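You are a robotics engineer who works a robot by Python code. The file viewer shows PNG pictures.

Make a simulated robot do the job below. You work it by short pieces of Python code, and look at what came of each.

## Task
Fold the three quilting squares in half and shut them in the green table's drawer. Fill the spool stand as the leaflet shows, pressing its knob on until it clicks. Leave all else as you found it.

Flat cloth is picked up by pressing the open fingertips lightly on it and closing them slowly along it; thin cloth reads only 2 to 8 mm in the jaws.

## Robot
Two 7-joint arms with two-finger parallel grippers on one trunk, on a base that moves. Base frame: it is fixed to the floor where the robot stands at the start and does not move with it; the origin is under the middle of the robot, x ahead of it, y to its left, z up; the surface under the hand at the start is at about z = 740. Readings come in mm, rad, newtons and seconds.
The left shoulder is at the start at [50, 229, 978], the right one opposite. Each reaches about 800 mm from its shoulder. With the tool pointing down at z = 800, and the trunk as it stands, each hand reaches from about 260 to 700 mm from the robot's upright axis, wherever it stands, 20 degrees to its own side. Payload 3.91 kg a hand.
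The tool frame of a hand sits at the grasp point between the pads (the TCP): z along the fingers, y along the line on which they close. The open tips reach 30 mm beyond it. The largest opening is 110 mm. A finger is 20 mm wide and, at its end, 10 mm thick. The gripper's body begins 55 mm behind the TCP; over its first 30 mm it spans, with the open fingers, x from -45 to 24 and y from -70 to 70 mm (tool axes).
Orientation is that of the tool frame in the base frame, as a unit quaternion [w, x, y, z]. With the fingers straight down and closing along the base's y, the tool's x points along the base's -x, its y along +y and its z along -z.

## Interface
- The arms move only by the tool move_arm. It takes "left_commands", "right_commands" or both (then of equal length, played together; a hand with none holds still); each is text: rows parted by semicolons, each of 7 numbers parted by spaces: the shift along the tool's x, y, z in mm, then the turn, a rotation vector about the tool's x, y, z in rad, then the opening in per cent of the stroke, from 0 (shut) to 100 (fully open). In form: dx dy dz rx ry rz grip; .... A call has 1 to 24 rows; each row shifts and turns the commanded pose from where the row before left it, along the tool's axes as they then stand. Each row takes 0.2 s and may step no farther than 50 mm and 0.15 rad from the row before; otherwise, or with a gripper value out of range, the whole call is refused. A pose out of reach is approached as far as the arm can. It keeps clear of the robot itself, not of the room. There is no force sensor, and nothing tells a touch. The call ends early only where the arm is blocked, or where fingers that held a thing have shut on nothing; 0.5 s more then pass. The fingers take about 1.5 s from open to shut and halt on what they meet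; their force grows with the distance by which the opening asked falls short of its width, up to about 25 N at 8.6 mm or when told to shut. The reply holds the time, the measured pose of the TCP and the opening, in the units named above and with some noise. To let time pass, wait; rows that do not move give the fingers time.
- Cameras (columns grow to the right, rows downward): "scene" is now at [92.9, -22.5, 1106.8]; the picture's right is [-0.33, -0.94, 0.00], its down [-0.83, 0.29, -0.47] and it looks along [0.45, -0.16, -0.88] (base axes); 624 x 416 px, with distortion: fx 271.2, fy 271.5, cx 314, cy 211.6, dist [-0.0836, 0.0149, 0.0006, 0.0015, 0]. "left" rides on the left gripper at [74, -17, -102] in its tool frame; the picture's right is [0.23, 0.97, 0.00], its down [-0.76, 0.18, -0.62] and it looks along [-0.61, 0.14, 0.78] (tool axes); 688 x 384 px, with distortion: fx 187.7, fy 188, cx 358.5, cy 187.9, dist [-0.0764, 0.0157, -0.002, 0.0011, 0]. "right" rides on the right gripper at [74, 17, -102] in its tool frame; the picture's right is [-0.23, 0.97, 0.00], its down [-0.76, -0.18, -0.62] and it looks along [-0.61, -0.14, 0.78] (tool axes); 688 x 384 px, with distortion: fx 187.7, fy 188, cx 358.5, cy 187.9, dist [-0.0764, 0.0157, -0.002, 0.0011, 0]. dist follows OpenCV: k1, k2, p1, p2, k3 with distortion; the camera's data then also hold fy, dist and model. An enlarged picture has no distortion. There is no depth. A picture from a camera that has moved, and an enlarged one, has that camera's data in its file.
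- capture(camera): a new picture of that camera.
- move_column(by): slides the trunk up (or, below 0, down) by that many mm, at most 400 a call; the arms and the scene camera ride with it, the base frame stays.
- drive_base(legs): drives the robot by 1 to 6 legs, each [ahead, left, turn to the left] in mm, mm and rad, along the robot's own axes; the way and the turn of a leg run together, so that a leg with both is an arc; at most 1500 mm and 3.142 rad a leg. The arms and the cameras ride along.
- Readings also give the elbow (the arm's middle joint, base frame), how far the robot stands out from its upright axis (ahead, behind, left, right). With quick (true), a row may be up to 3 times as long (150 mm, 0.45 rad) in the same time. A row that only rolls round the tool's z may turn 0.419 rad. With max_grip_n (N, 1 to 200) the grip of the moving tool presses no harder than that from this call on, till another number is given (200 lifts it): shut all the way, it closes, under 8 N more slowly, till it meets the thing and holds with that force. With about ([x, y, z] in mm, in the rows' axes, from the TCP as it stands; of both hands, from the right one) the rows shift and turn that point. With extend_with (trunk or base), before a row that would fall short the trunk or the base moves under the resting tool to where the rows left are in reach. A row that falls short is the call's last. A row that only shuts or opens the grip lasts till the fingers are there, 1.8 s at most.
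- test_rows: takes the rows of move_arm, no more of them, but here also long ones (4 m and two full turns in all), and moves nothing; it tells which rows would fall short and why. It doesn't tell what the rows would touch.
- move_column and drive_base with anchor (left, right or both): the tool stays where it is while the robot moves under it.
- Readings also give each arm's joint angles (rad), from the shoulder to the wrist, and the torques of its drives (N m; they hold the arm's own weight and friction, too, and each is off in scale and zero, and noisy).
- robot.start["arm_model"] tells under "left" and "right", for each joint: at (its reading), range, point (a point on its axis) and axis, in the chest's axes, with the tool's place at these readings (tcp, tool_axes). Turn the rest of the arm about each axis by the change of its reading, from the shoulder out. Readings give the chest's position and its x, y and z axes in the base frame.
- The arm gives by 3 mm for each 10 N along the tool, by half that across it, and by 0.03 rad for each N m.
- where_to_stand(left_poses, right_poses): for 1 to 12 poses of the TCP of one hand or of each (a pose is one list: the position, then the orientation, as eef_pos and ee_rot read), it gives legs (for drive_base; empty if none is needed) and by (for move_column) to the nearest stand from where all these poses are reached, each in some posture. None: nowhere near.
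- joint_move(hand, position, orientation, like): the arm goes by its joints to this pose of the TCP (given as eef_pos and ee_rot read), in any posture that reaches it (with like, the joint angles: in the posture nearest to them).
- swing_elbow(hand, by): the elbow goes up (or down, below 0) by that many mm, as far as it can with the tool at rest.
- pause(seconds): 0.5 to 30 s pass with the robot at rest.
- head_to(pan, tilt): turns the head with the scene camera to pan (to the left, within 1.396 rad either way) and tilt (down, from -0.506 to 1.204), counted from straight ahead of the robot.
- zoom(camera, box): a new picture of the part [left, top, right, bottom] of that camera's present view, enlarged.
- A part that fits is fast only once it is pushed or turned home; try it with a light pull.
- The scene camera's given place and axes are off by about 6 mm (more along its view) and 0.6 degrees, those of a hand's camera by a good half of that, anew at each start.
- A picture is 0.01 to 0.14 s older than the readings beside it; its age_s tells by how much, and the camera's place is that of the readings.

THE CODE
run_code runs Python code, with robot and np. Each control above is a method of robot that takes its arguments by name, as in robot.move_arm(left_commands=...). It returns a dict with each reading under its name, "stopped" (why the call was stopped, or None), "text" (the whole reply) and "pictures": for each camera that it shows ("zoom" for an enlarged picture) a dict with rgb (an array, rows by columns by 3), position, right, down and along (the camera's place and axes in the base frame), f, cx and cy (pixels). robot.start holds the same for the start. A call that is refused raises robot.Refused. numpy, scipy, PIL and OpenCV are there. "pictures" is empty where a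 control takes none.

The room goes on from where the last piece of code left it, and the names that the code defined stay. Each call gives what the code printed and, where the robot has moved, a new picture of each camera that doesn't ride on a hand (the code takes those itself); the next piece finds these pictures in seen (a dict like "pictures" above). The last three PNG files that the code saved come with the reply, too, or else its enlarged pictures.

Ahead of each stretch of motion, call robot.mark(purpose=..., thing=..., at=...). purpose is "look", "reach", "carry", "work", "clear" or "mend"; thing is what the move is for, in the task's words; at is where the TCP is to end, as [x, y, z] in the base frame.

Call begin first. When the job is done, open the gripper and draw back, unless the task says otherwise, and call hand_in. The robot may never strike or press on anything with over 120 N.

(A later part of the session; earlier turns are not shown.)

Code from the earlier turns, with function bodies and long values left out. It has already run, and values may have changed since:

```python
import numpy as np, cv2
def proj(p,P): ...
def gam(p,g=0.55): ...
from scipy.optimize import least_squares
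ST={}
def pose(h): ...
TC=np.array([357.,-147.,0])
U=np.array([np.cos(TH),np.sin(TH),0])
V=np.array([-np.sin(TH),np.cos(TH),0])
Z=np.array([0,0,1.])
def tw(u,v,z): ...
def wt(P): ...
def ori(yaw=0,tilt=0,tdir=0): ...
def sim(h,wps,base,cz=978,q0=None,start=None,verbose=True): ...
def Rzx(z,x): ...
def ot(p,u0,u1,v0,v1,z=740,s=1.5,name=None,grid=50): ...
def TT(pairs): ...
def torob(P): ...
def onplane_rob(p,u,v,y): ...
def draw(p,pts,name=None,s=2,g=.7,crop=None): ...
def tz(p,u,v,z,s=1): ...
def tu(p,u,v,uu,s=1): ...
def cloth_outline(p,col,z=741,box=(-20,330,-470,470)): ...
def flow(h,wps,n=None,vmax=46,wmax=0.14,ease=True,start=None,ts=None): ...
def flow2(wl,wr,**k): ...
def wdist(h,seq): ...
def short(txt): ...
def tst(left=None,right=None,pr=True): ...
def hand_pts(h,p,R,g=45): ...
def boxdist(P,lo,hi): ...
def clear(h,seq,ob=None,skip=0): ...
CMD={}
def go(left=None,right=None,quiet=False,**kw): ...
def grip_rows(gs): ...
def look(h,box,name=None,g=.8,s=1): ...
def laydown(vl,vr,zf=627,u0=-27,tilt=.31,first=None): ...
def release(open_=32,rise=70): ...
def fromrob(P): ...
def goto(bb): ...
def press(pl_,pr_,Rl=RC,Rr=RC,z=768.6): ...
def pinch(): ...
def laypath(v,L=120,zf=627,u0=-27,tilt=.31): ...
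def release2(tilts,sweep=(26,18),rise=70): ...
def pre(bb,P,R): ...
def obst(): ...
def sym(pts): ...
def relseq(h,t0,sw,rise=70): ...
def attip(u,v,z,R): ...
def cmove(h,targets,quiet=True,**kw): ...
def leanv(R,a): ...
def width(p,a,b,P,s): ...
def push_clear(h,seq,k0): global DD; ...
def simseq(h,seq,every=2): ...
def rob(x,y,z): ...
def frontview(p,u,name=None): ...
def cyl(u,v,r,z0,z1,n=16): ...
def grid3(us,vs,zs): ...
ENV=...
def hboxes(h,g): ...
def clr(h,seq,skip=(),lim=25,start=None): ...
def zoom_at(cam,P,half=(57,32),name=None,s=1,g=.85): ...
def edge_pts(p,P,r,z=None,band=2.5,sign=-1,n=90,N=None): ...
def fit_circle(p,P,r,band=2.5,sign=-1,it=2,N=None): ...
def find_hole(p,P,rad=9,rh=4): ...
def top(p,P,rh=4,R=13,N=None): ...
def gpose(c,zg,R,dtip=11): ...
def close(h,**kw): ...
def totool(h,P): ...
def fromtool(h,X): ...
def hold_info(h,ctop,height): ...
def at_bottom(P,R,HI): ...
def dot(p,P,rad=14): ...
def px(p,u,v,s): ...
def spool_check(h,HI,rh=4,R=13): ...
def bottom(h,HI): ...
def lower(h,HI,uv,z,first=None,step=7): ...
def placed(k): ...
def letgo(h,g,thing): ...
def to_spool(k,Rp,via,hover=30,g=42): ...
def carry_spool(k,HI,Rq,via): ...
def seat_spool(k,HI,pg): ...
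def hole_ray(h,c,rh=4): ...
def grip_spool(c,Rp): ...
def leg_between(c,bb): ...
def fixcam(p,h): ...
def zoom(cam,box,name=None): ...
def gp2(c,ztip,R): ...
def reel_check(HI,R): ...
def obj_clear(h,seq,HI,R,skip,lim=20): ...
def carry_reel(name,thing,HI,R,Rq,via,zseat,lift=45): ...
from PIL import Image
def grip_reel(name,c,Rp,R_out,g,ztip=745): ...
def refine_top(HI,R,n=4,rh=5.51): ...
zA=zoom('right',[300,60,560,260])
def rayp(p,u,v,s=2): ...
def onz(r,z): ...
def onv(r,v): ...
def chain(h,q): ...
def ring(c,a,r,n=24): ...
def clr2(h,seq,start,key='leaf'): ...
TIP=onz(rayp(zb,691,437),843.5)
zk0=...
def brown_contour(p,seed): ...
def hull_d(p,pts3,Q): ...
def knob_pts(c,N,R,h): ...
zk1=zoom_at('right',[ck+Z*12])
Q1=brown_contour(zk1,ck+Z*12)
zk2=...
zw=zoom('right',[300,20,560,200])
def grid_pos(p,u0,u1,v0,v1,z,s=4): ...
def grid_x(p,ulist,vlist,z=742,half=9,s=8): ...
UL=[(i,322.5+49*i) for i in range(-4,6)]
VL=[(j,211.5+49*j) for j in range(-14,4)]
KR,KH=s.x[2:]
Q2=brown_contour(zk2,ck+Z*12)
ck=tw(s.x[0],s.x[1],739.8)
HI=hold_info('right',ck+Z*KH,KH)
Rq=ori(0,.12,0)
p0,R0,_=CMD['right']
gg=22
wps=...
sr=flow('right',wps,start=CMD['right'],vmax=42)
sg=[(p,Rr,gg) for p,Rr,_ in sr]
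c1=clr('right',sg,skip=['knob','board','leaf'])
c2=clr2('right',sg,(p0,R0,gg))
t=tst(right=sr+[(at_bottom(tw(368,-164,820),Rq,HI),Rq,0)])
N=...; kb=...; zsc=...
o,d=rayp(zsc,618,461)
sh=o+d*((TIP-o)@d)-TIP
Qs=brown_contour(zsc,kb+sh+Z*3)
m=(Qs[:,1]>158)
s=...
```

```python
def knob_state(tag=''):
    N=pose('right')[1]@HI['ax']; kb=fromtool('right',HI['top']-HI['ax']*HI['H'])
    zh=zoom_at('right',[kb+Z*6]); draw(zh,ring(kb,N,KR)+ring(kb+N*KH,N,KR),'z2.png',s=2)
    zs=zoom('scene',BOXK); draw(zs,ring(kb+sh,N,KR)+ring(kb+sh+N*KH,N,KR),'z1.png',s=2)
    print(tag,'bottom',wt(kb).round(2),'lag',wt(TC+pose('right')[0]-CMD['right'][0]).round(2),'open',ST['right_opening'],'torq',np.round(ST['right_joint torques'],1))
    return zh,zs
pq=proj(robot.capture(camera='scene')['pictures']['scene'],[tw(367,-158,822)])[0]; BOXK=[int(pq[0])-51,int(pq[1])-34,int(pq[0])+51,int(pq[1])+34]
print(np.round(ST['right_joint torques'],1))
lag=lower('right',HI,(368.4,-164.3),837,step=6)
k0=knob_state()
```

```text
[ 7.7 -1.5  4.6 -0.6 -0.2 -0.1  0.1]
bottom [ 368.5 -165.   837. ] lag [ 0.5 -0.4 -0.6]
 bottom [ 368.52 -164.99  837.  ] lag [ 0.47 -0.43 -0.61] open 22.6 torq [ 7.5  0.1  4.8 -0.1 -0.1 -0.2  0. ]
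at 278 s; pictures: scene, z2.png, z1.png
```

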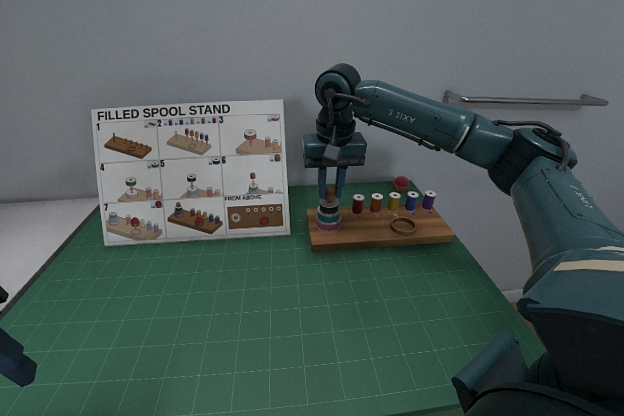

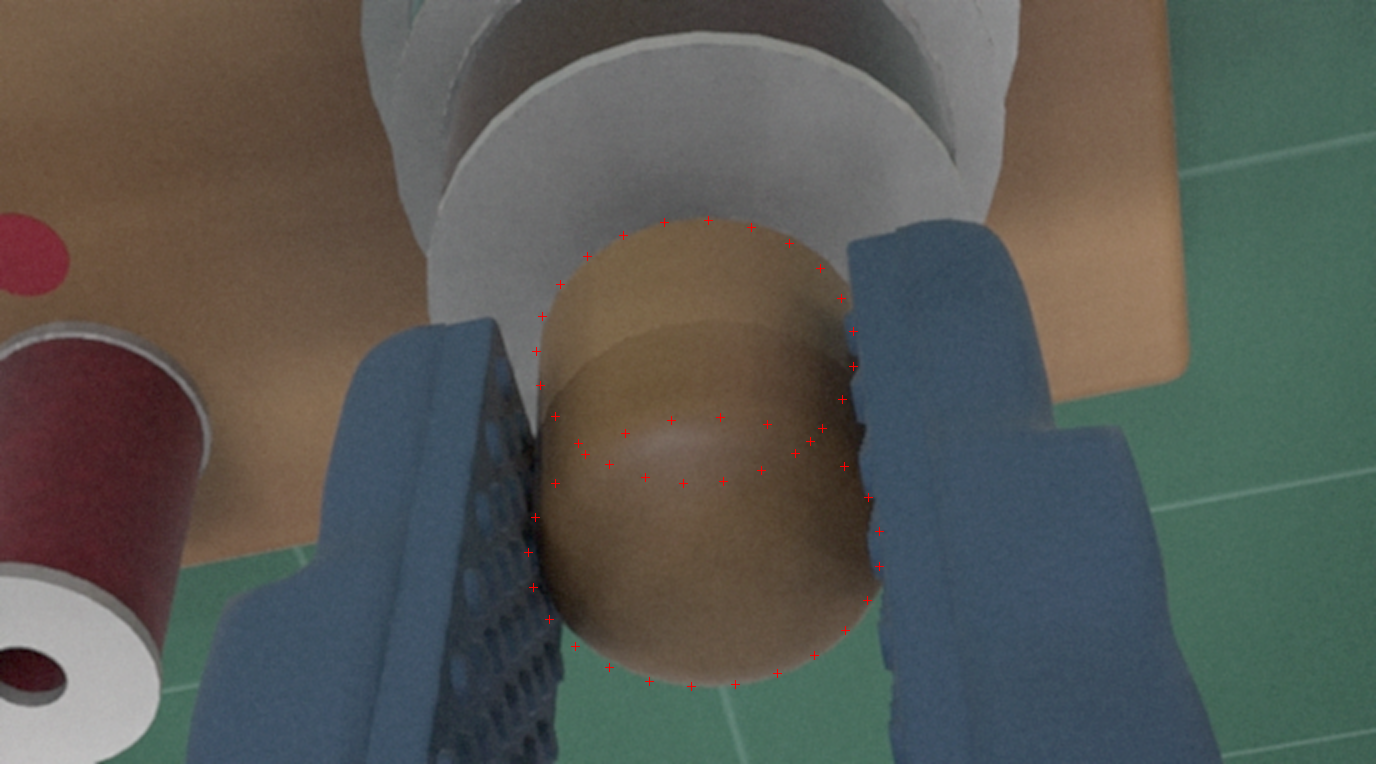

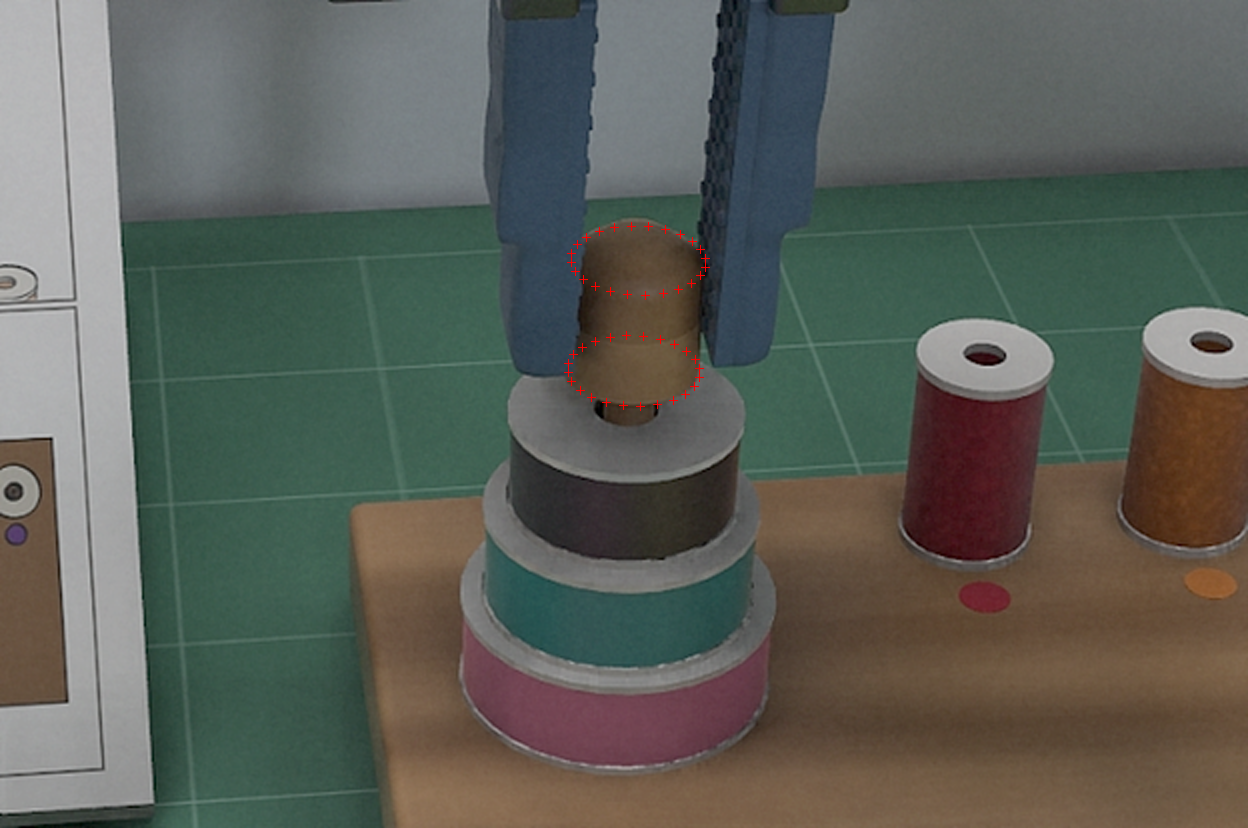

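```python
p,R,_=CMD['right']
robot.mark(purpose="work",thing="knob, pressed on until it clicks",at=(p-Z*6).tolist())
PK0=p.copy()
cmove('right',[(p-Z*d+V*.3,R,0) for d in(3,6,9,11.5)])
k1=knob_state()
```

```text
bottom [ 368.29 -164.37  832.12] lag [-0.07 -0.17  5.99] open 22.6 torq [ 4.5 -1.9  2.2 -0.1  0.3 -0.3  0. ]
at 280 s; pictures: scene, z2.png, z1.png
```

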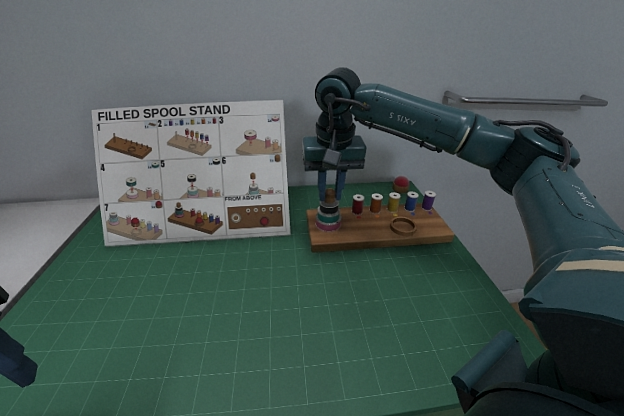

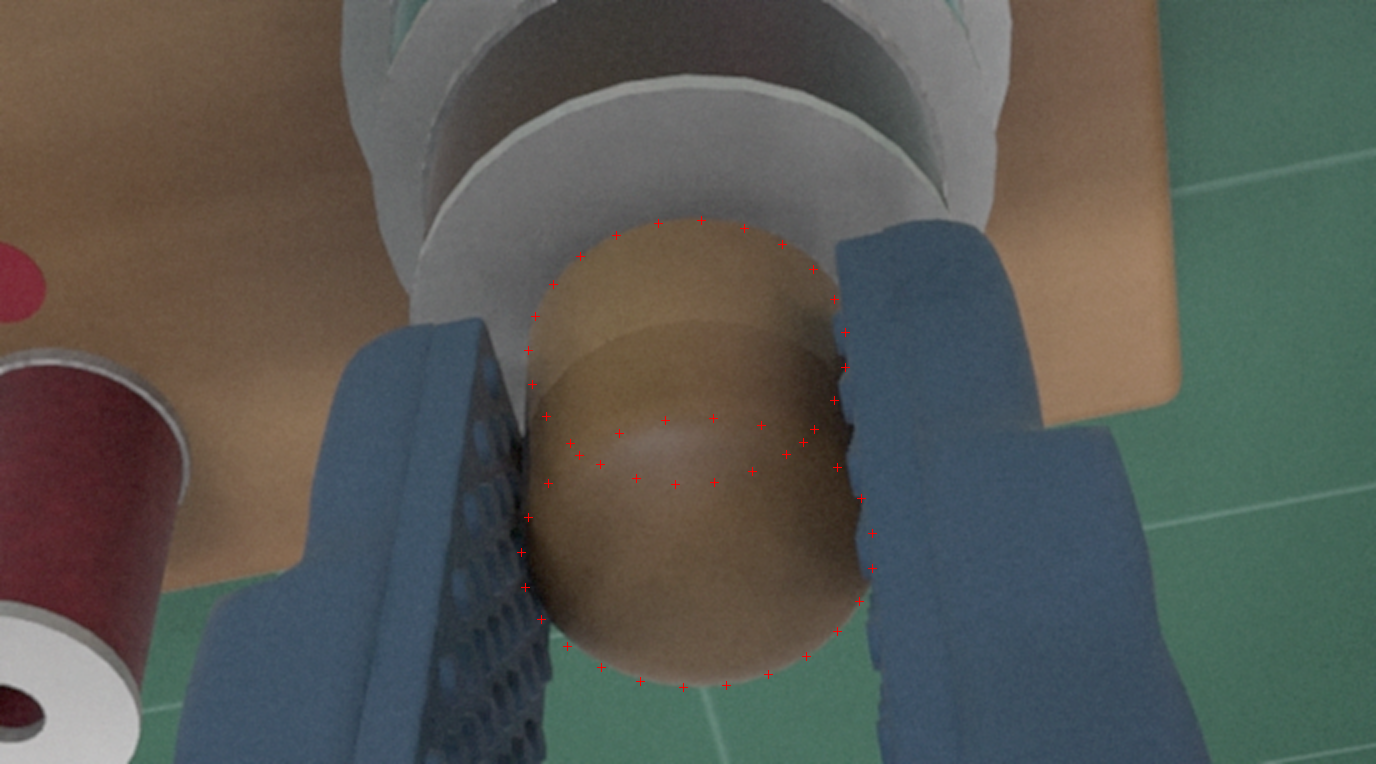

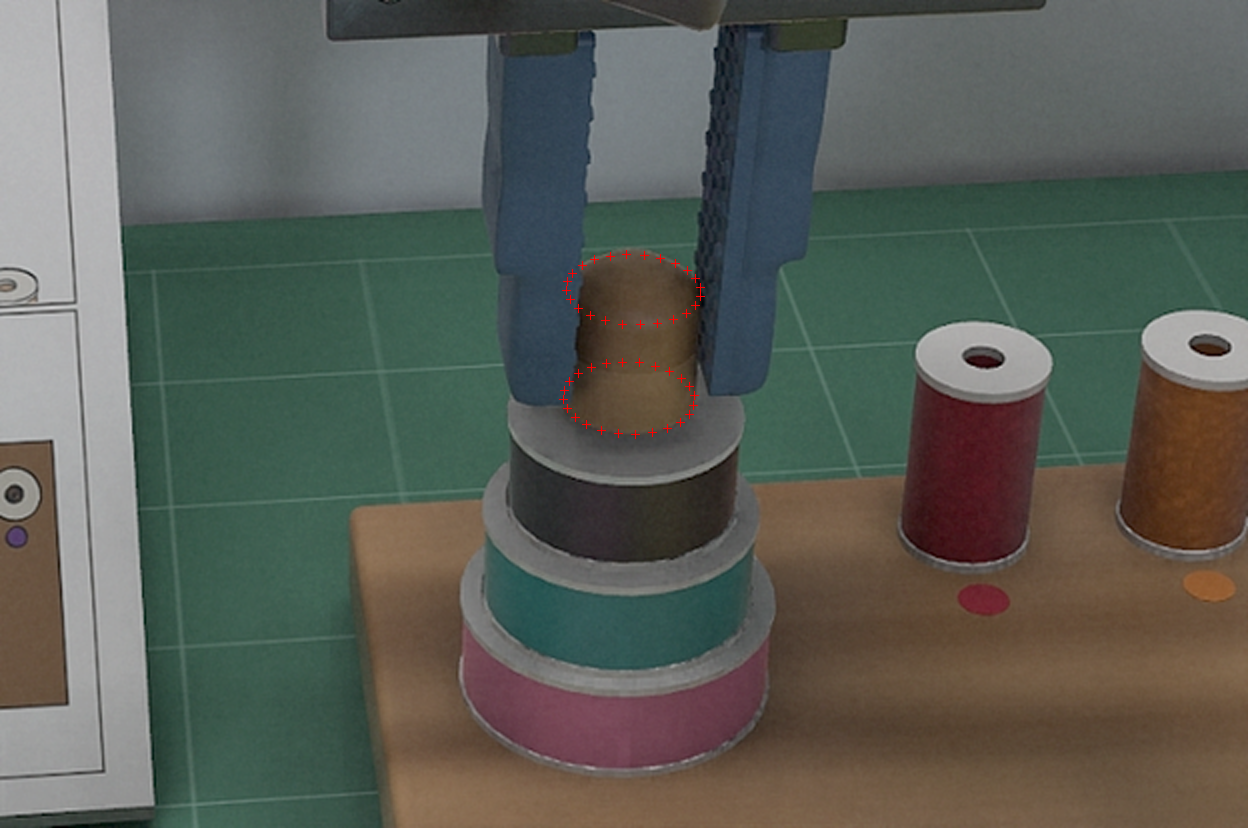

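```python
cmove('right',[(PK0-Z*d+V*.3,R,0) for d in(13.5,15.5,16.5)])
k2=knob_state()
```

```text
bottom [ 368.41 -164.57  831.13] lag [-0.09 -0.36  9.99] open 22.6 torq [ 1.8 -2.6  0.4  0.4  0.5 -0.6  0. ]
at 280 s; pictures: scene, z2.png, z1.png
```

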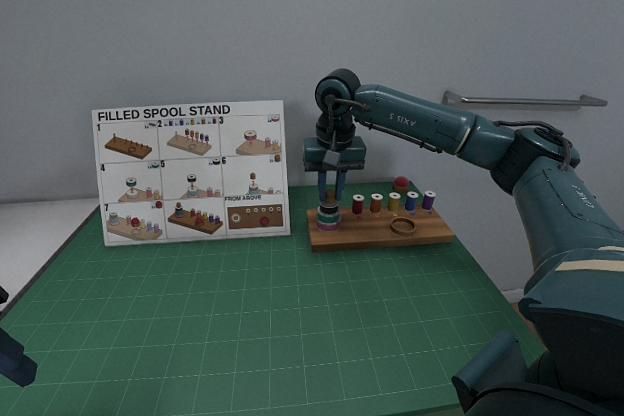

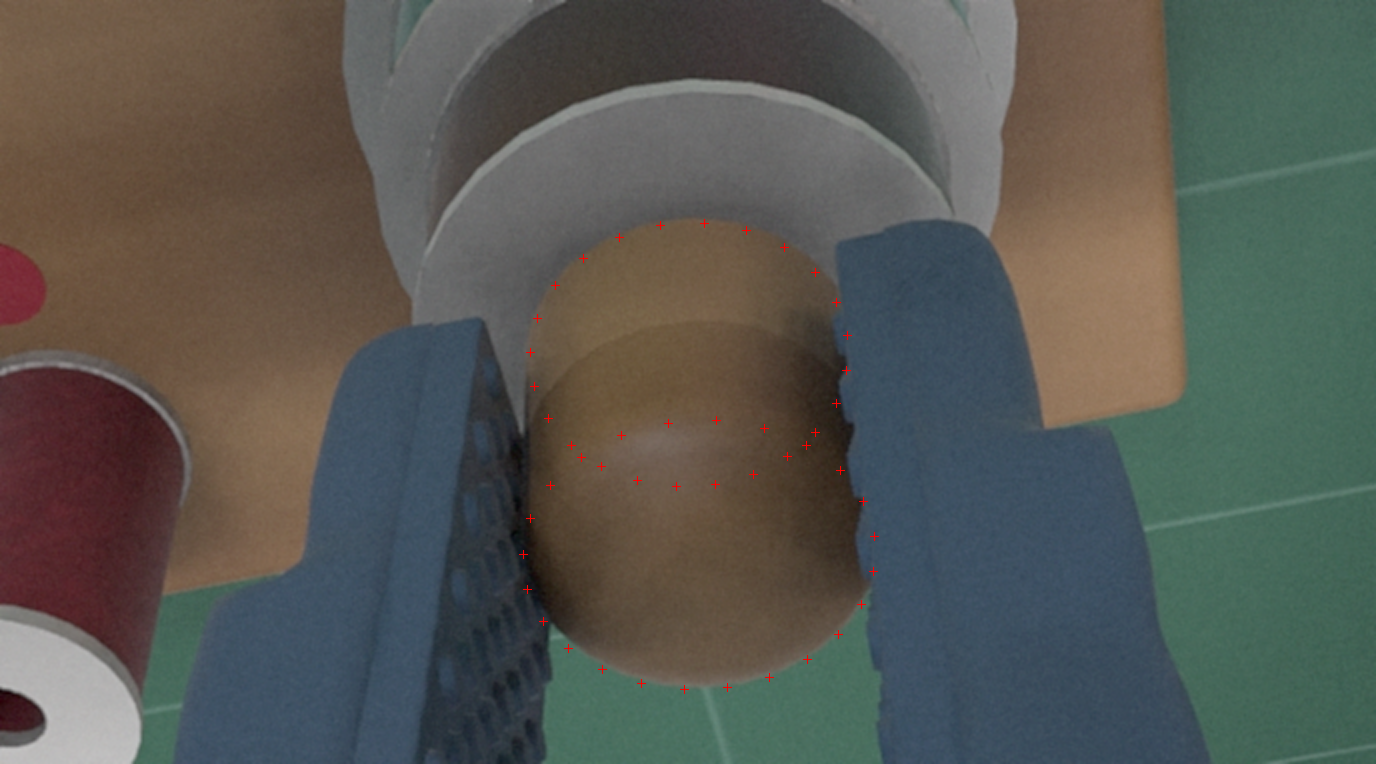

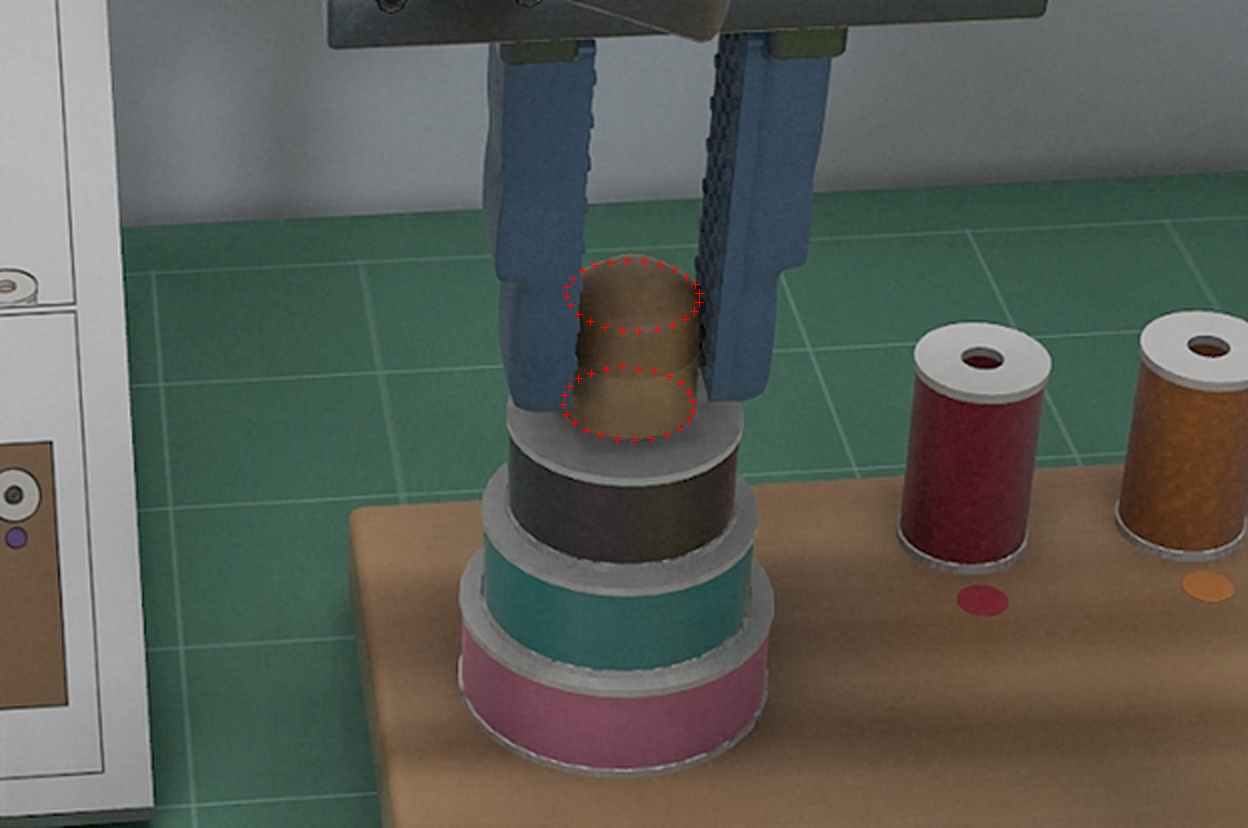

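```python
robot.mark(purpose="work",thing="knob, tried with a light pull",at=(PK0-Z*3).tolist())
cmove('right',[(PK0-Z*d+V*.3,R,0) for d in(11,6.5,4.5,3)])
k3=knob_state()
a=k2[1]['rgb']; b=k3[1]['rgb']
Image.fromarray(np.hstack([gam(k2[1],.8)['rgb'][100:,150:460],gam(k3[1],.8)['rgb'][100:,150:460]])).resize((1240,632),Image.BICUBIC).save('z3.png')
```

```text
bottom [ 368.46 -164.58  831.2 ] lag [ 0.42 -0.32 -3.41] open 22.6 torq [ 9.8 -2.8  6.7 -0.3  0.  -0.4 -0. ]
at 281 s; pictures: scene, z2.png, z1.png, z3.png
```

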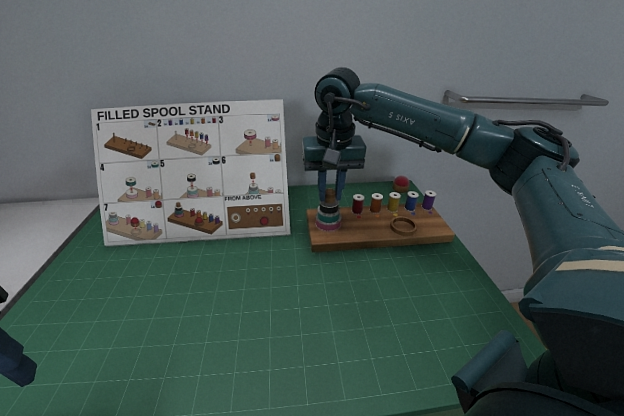

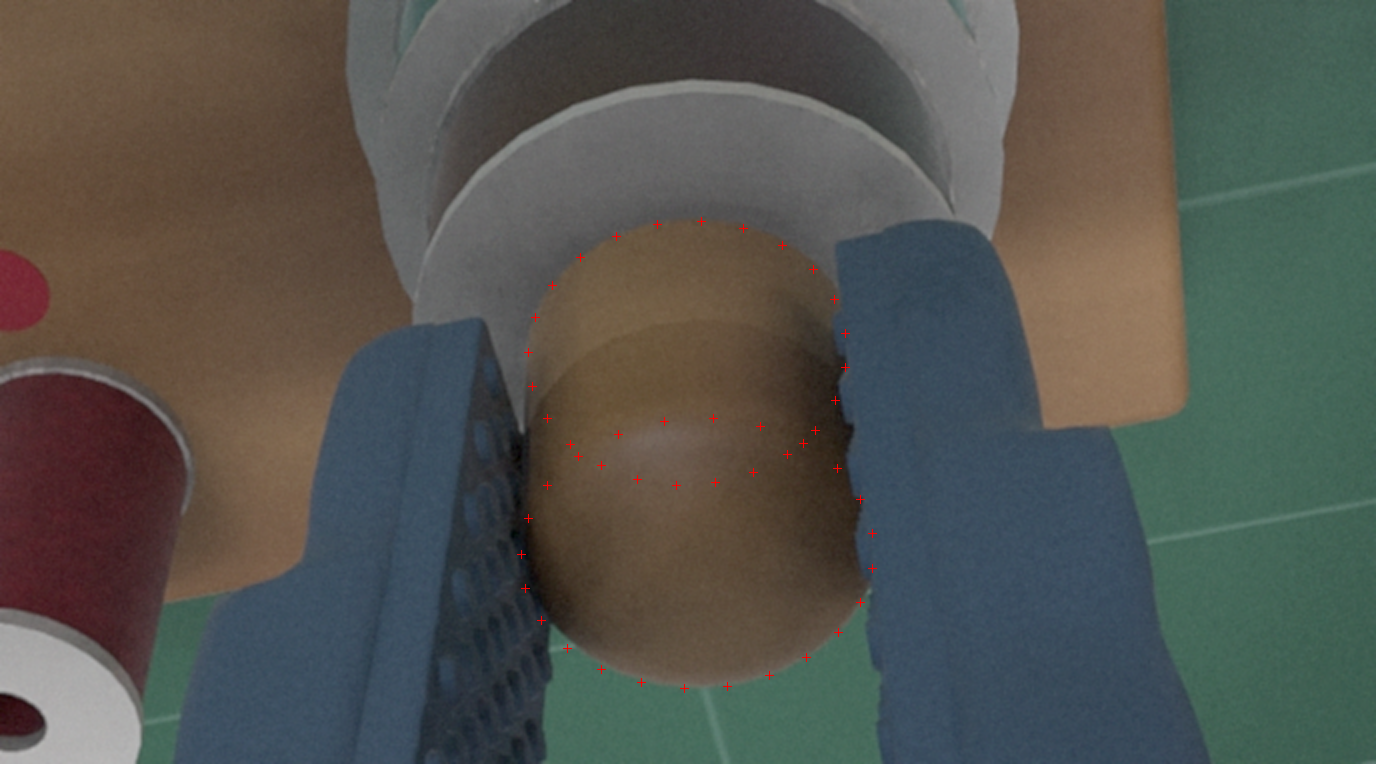

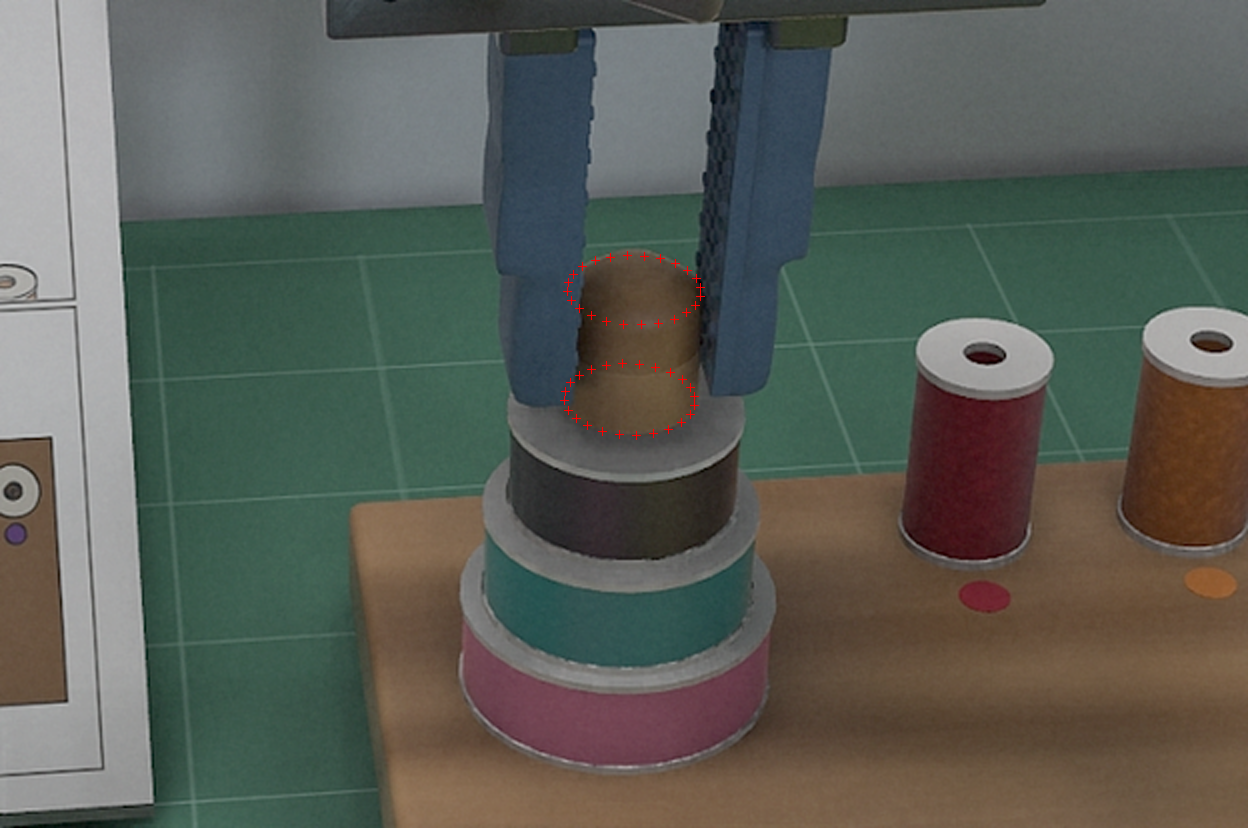

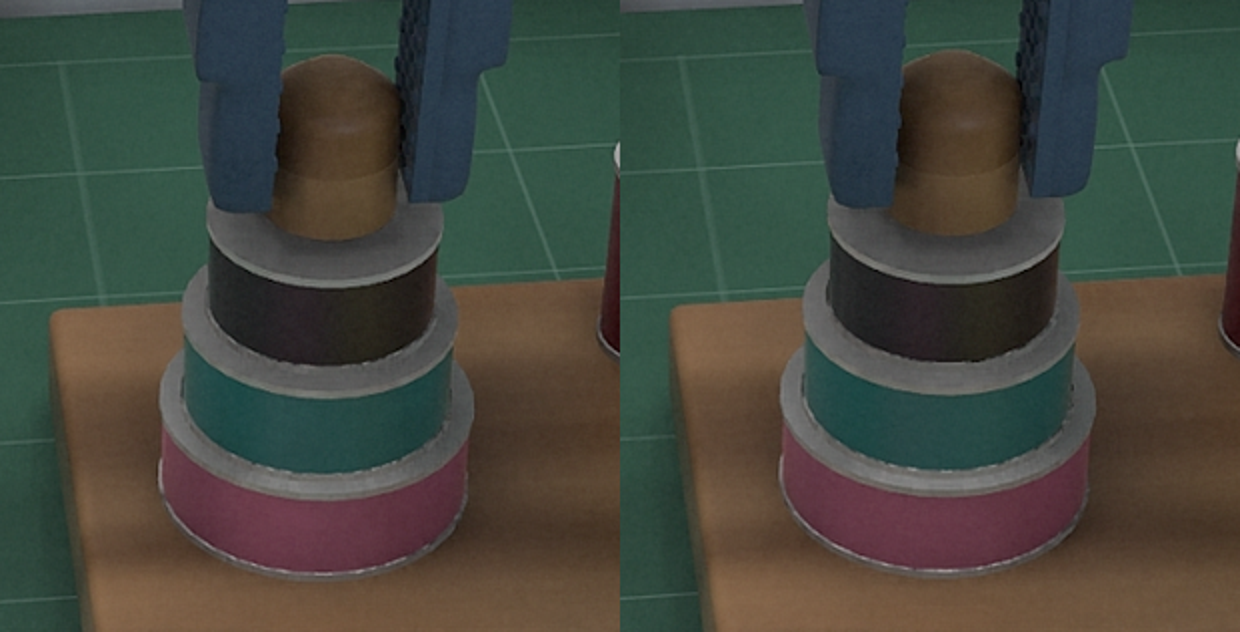

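```python
zr=zoom_at('right',[tw(336,-329,772)],half=(57,32))
cr=tw(336,-329,777)
draw(zr,ring(cr,Z,24.65)+ring(cr,Z,28.5),'z2.png',s=2)
zc=zoom_at('scene',[tw(550,-399,760)],half=(39,26)); draw(zc,[tw(550,-399,742)],'z1.png',s=2)
zl=look('scene',[100,195,172,243],'z3.png',s=2)
```

```text
at 281 s; pictures: z2.png, z1.png, z3.png
```

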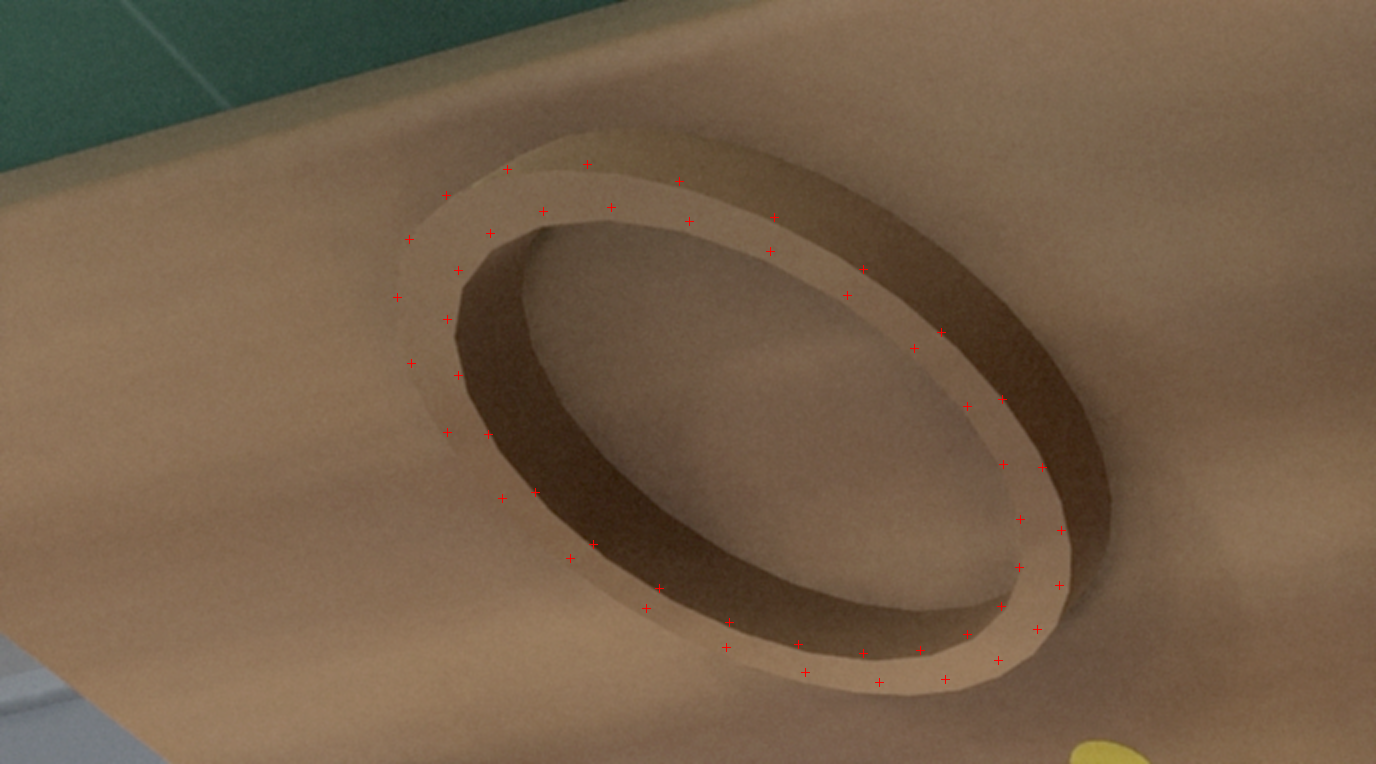

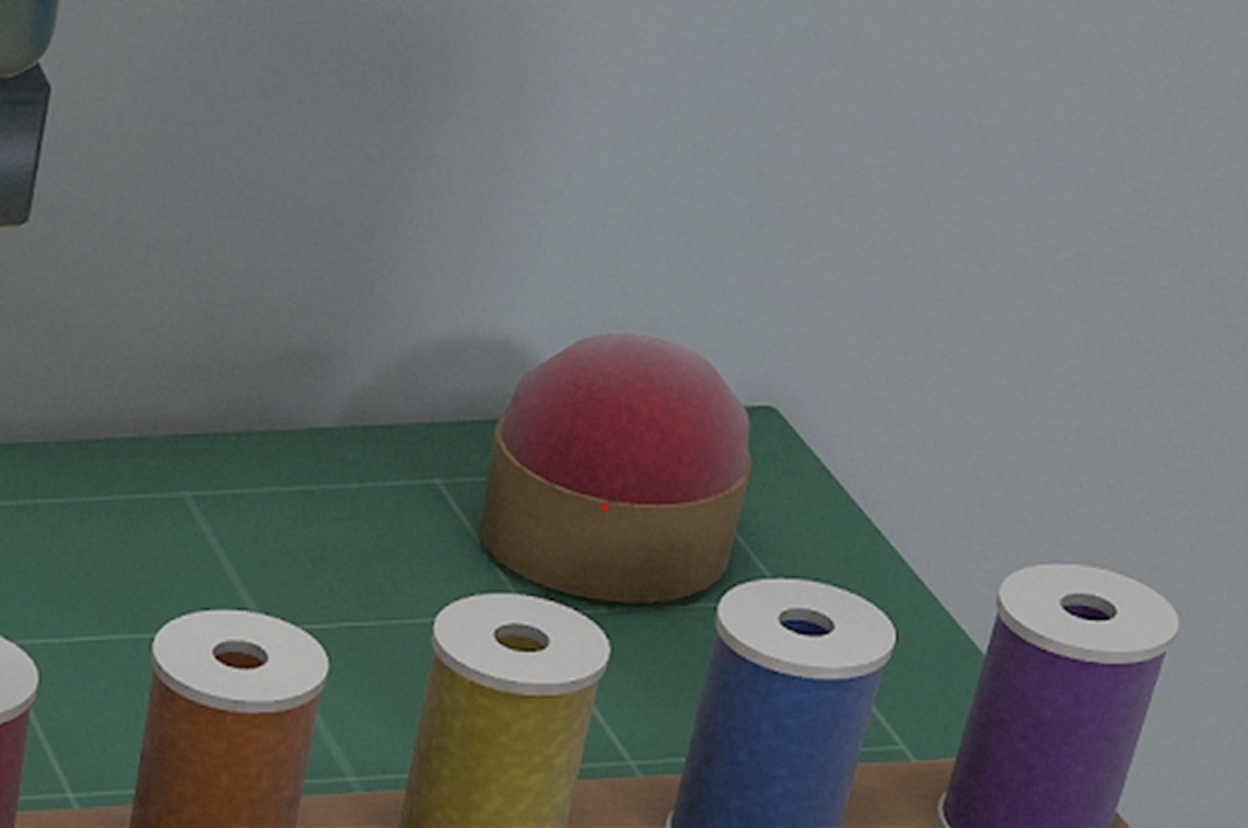

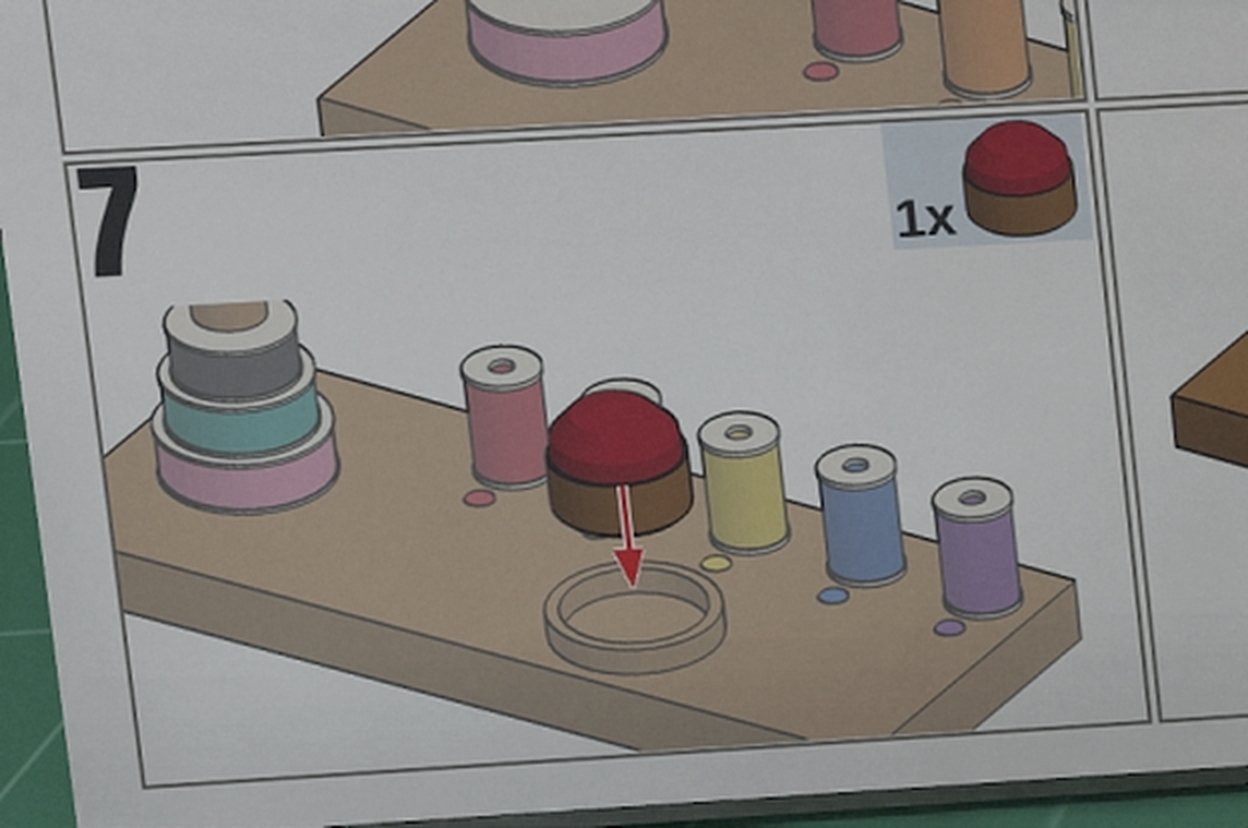

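```python
def rad_res(p,pts,c,z,r): return [np.linalg.norm((onz(rayp(p,*q),z)-c)[:2])-r for q in pts]
it=[(456,335),(463,288),(492,252),(545,228),(611,221),(690,235),(1008,606),(975,636),(935,654),(876,661),(798,651),(728,626),(659,593),(593,545),(535,492),(492,436),(466,385)]
ib=[(523,295),(530,250),(535,352),(565,405),(615,465),(680,525),(760,573),(840,601),(915,611),(985,605)]
ob=[(1111,505),(1080,408),(1010,313),(900,215),(780,158),(650,128)]
otp=[(1071,560),(1050,470),(1000,398),(940,330),(775,222),(680,190),(590,173),(910,695),(1000,678)]
for zb_ in(767,769):
    s=least_squares(lambda x:np.r_[rad_res(zr,it,tw(x[0],x[1],0),zb_+x[2],x[3]),rad_res(zr,ib,tw(x[0],x[1],0),zb_,x[3]),rad_res(zr,ob,tw(x[0],x[1],0),zb_,x[4]),rad_res(zr,otp,tw(x[0],x[1],0),zb_+x[2],x[4])],[336,-329,9,24.6,28.5])
    print(zb_,s.x.round(2),np.abs(s.fun).mean().round(2))
cb_=[(481,535),(520,578),(640,603),(700,594),(727,571)]; ct_=[(497,432),(520,470),(600,500),(665,505),(730,490),(751,462)]
s=least_squares(lambda x:np.r_[rad_res(zc,cb_,tw(x[0],x[1],0),738.5,x[3]),rad_res(zc,ct_,tw(x[0],x[1],0),738.5+x[2],x[3])],[545,-399,18,23]); print(s.x.round(2),np.abs(s.fun).mean().round(2))
p0,R0,_=CMD['right']; p0=p0-Z*3; cc=tw(550,-405,742)
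ENV.pop('knob',None); ENV['tall']=cyl(368,-166,12,830,860,12); ENV['cushion']=np.vstack([cyl(550,-407,23.3,742,760,24),cyl(550,-407,18,760,780,16)])
for yaw,tl in[(-.25,.12),(-.25,.16),(-.25,.2),(-.25,.25),(-.25,.3)]:
    Rp=ori(yaw,tl,yaw); g=(46.5+18)/1.1
    gp=gp2(cc,754,Rp); hov=gp-Rp[:,2]*55
    wps=[(p0+Z*32,R0,36),(p0+Z*40+U*25-V*40,R0,40),(hov+Z*26-U*35+V*45,Rp,g),(hov,Rp,g)]
    st=(p0,R0,36); sr=flow('right',wps,start=st,vmax=42); full=sr+[(gp,Rp,g)]
    print(yaw,tl,len(sr),clr('right',full,skip=['board','stack'],start=st,lim=40),tst(right=full)[:20])
```

```text
767 [ 337.16 -329.68    9.76   24.43   29.09] 0.15
769 [ 336.54 -327.83    9.66   24.18   28.79] 0.15
[ 543.61 -396.85   20.79   22.86] 0.31
right hand would fall short: row 10, 11 (row 10: joint 7 at its end (1 is at the shoulder); short by 12.0 mm and 0.0 rad; no clear posture reaches the last pose from here; it does with the base 100.0 mm ahead and 0.0 to the left; it does with the tool turned by [0.314, -0.419, 0.052] rad about the base axes; with extend_with the robot looks for a place from which the rows are in reach)
-0.25 0.12 10 {'tall': 5, 'wall': 4, 'cushion': 7} right hand would fal
right hand would fall short: row 11 (row 11: joint 7 at its end (1 is at the shoulder); short by 19.0 mm and 0.0 rad; no clear posture reaches the last pose from here; it does with the base 100.0 mm ahead and 0.0 to the left; it does with the tool turned by [-0.035, -0.262, 0.0] rad about the base axes; with extend_with the robot looks for a place from which the rows are in reach)
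-0.25 0.16 10 {'tall': 5, 'wall': 6, 'cushion': 7} right hand would fal
every row is in reach
-0.25 0.2 9 {'tall': 6, 'wall': 9, 'cushion': 7} every row is in reac
every row is in reach
-0.25 0.25 9 {'tall': 5, 'wall': 12, 'cushion': 7, 'yellow': 37, 'blue': 33} every row is in reac
every row is in reach
-0.25 0.3 9 {'tall': 5, 'cushion': 7, 'wall': 16, 'yellow': 29, 'blue': 26, 'purple': 39} every row is in reac
at 281 s; pictures: scene
```

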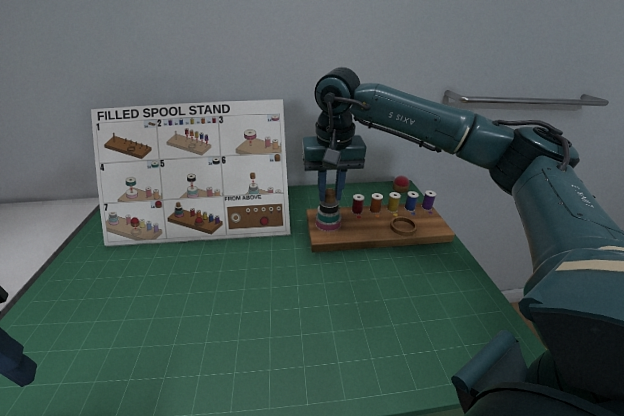

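```python
p,R,_=CMD['right']; pn=p-Z*3
robot.mark(purpose="clear",thing="knob",at=(pn+Z*35).tolist())
cmove('right',[(pn,R,0),(pn+Z*.1,R,38),(pn+Z*.2,R,38),(pn+Z*.3,R,38)]); print(ST['right_opening'])
p0,R0,_=CMD['right']
yaw,tl=-.22,.27; Rp=ori(yaw,tl,yaw); g=(46.5+18)/1.1
gp=gp2(cc,754,Rp); hov=gp-Rp[:,2]*52
robot.mark(purpose="reach",thing="pincushion",at=gp.tolist())
wps=[(p0+Z*33,R0,40),(p0+Z*43+U*25-V*40,R0,44),(hov+Z*28-U*35+V*45,Rp,g),(hov,Rp,g)]
sr=flow('right',wps,start=CMD['right'],vmax=42); full=sr+[(gp,Rp,g)]
c1=clr('right',full,skip=['board','stack'],start=CMD['right'],lim=40); print(c1); t=tst(right=full)
if t.startswith('every') and min(c1.values())>=5 and ST['right_opening']>35:
    cmove('right',sr); print(np.round(ST['right_joint angles'],2))
    zc0=zoom_at('right',[cc+Z*15],half=(72,40)); draw(zc0,ring(cc,Z,23.2)+ring(cc+Z*20,Z,23.2),'z2.png',s=2)
    look('scene',[290,165,458,277],'z1.png',s=2)
```

```text
41.7
{'tall': 7, 'cushion': 7, 'wall': 16, 'yellow': 33, 'blue': 30, 'purple': 40}
every row is in reach
[ 1.56  1.03 -1.37  0.75 -1.81  1.45 -2.76]
at 285 s; pictures: scene, z2.png, z1.png
```

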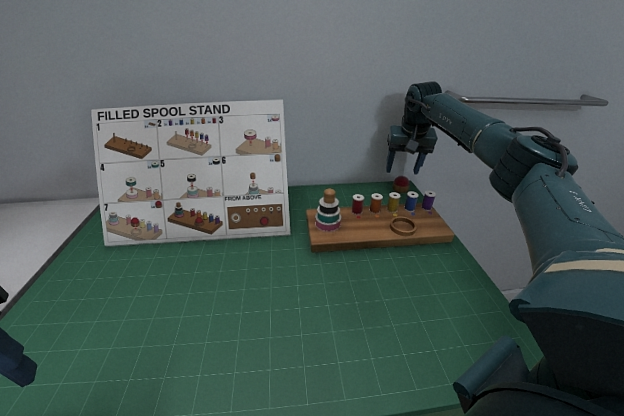

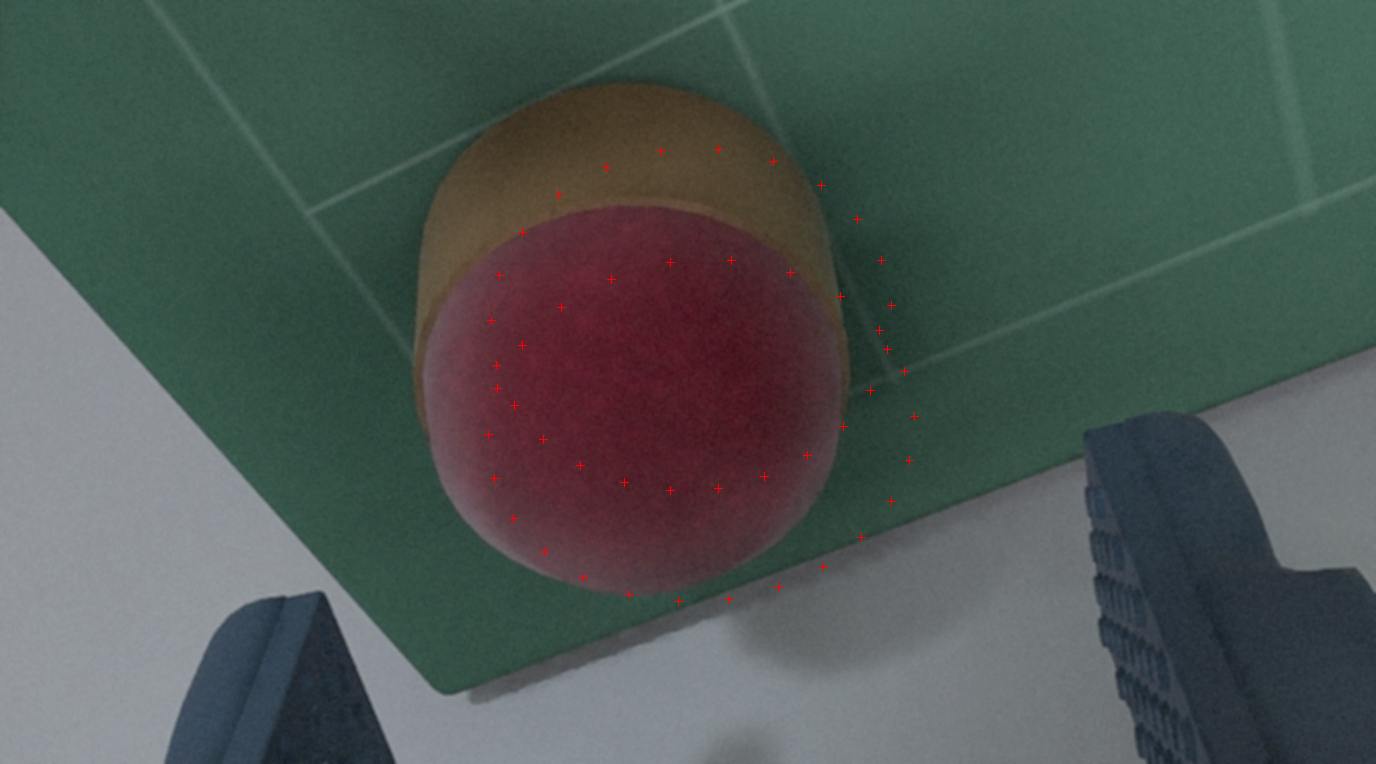

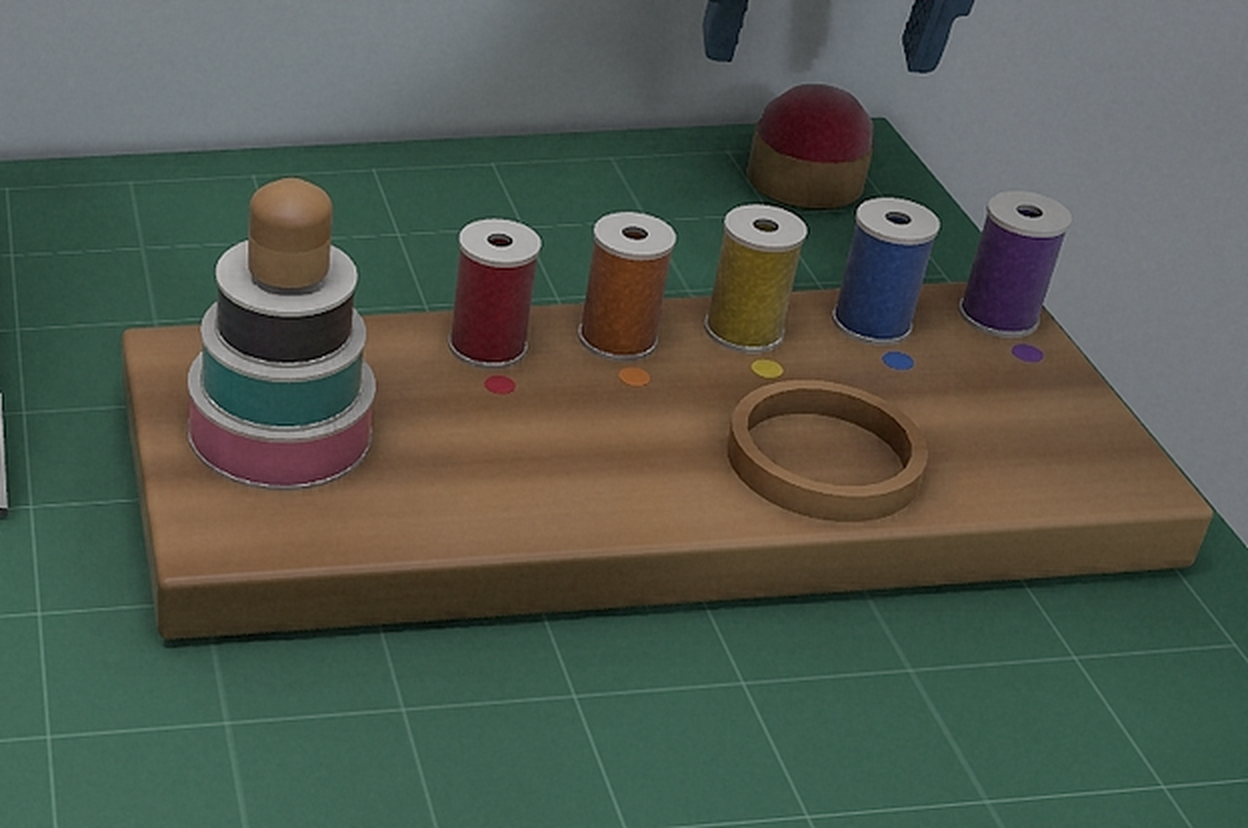

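```python
zw2=zoom('right',[300,20,560,200])
G=grid_x(zw2,[(i,473+49.5*i) for i in range(-1,3)],[(j,-385+49.7*j) for j in range(-1,4)],half=8); print(G.round(2).tolist(),zw2['position'][2])
Qc=brown_contour(zc0,cc+Z*10-V*8); m=Qc[:,1]<185
zt0=741
s=least_squares(lambda x:hull_d(zc0,knob_pts(tw(x[0],x[1],zt0),Z,x[2],20),Qc[m]),[541,-410,23],loss='cauchy',f_scale=.5,diff_step=1e-5); print(s.x.round(2),np.median(np.abs(s.fun)))
cc=tw(s.x[0],s.x[1],zt0); CR=s.x[2]
draw(zc0,ring(cc,Z,CR)+ring(cc+Z*20,Z,CR),'z2.png',s=2)
print('far edge',[wt(onz(rayp(zc0,*q),741)).round(1) for q in[(470,690),(1000,486),(1370,347)]])
im=ot(zw2,420,610,-470,-250,z=742,s=4,grid=0); Image.fromarray((255*(im/255.)**.7).astype(np.uint8)).save('z1.png')
```

```text
[[0.0, -1.0, 467.53, -434.57], [0.0, 0.0, 468.01, -385.42], [1.0, 1.0, 517.68, -336.45], [1.0, 2.0, 518.29, -286.74], [2.0, 0.0, 566.17, -381.44], [2.0, 1.0, 566.76, -336.36], [2.0, 2.0, 567.32, -287.34]] 913.6678
[ 540.49 -408.68   22.97] 0.2242543287322586
far edge [array([ 589.6, -459.5,  741. ]), array([ 590., -380.,  741.]), array([ 590.7, -333.3,  741. ])]
at 285 s; pictures: z2.png, z1.png
```

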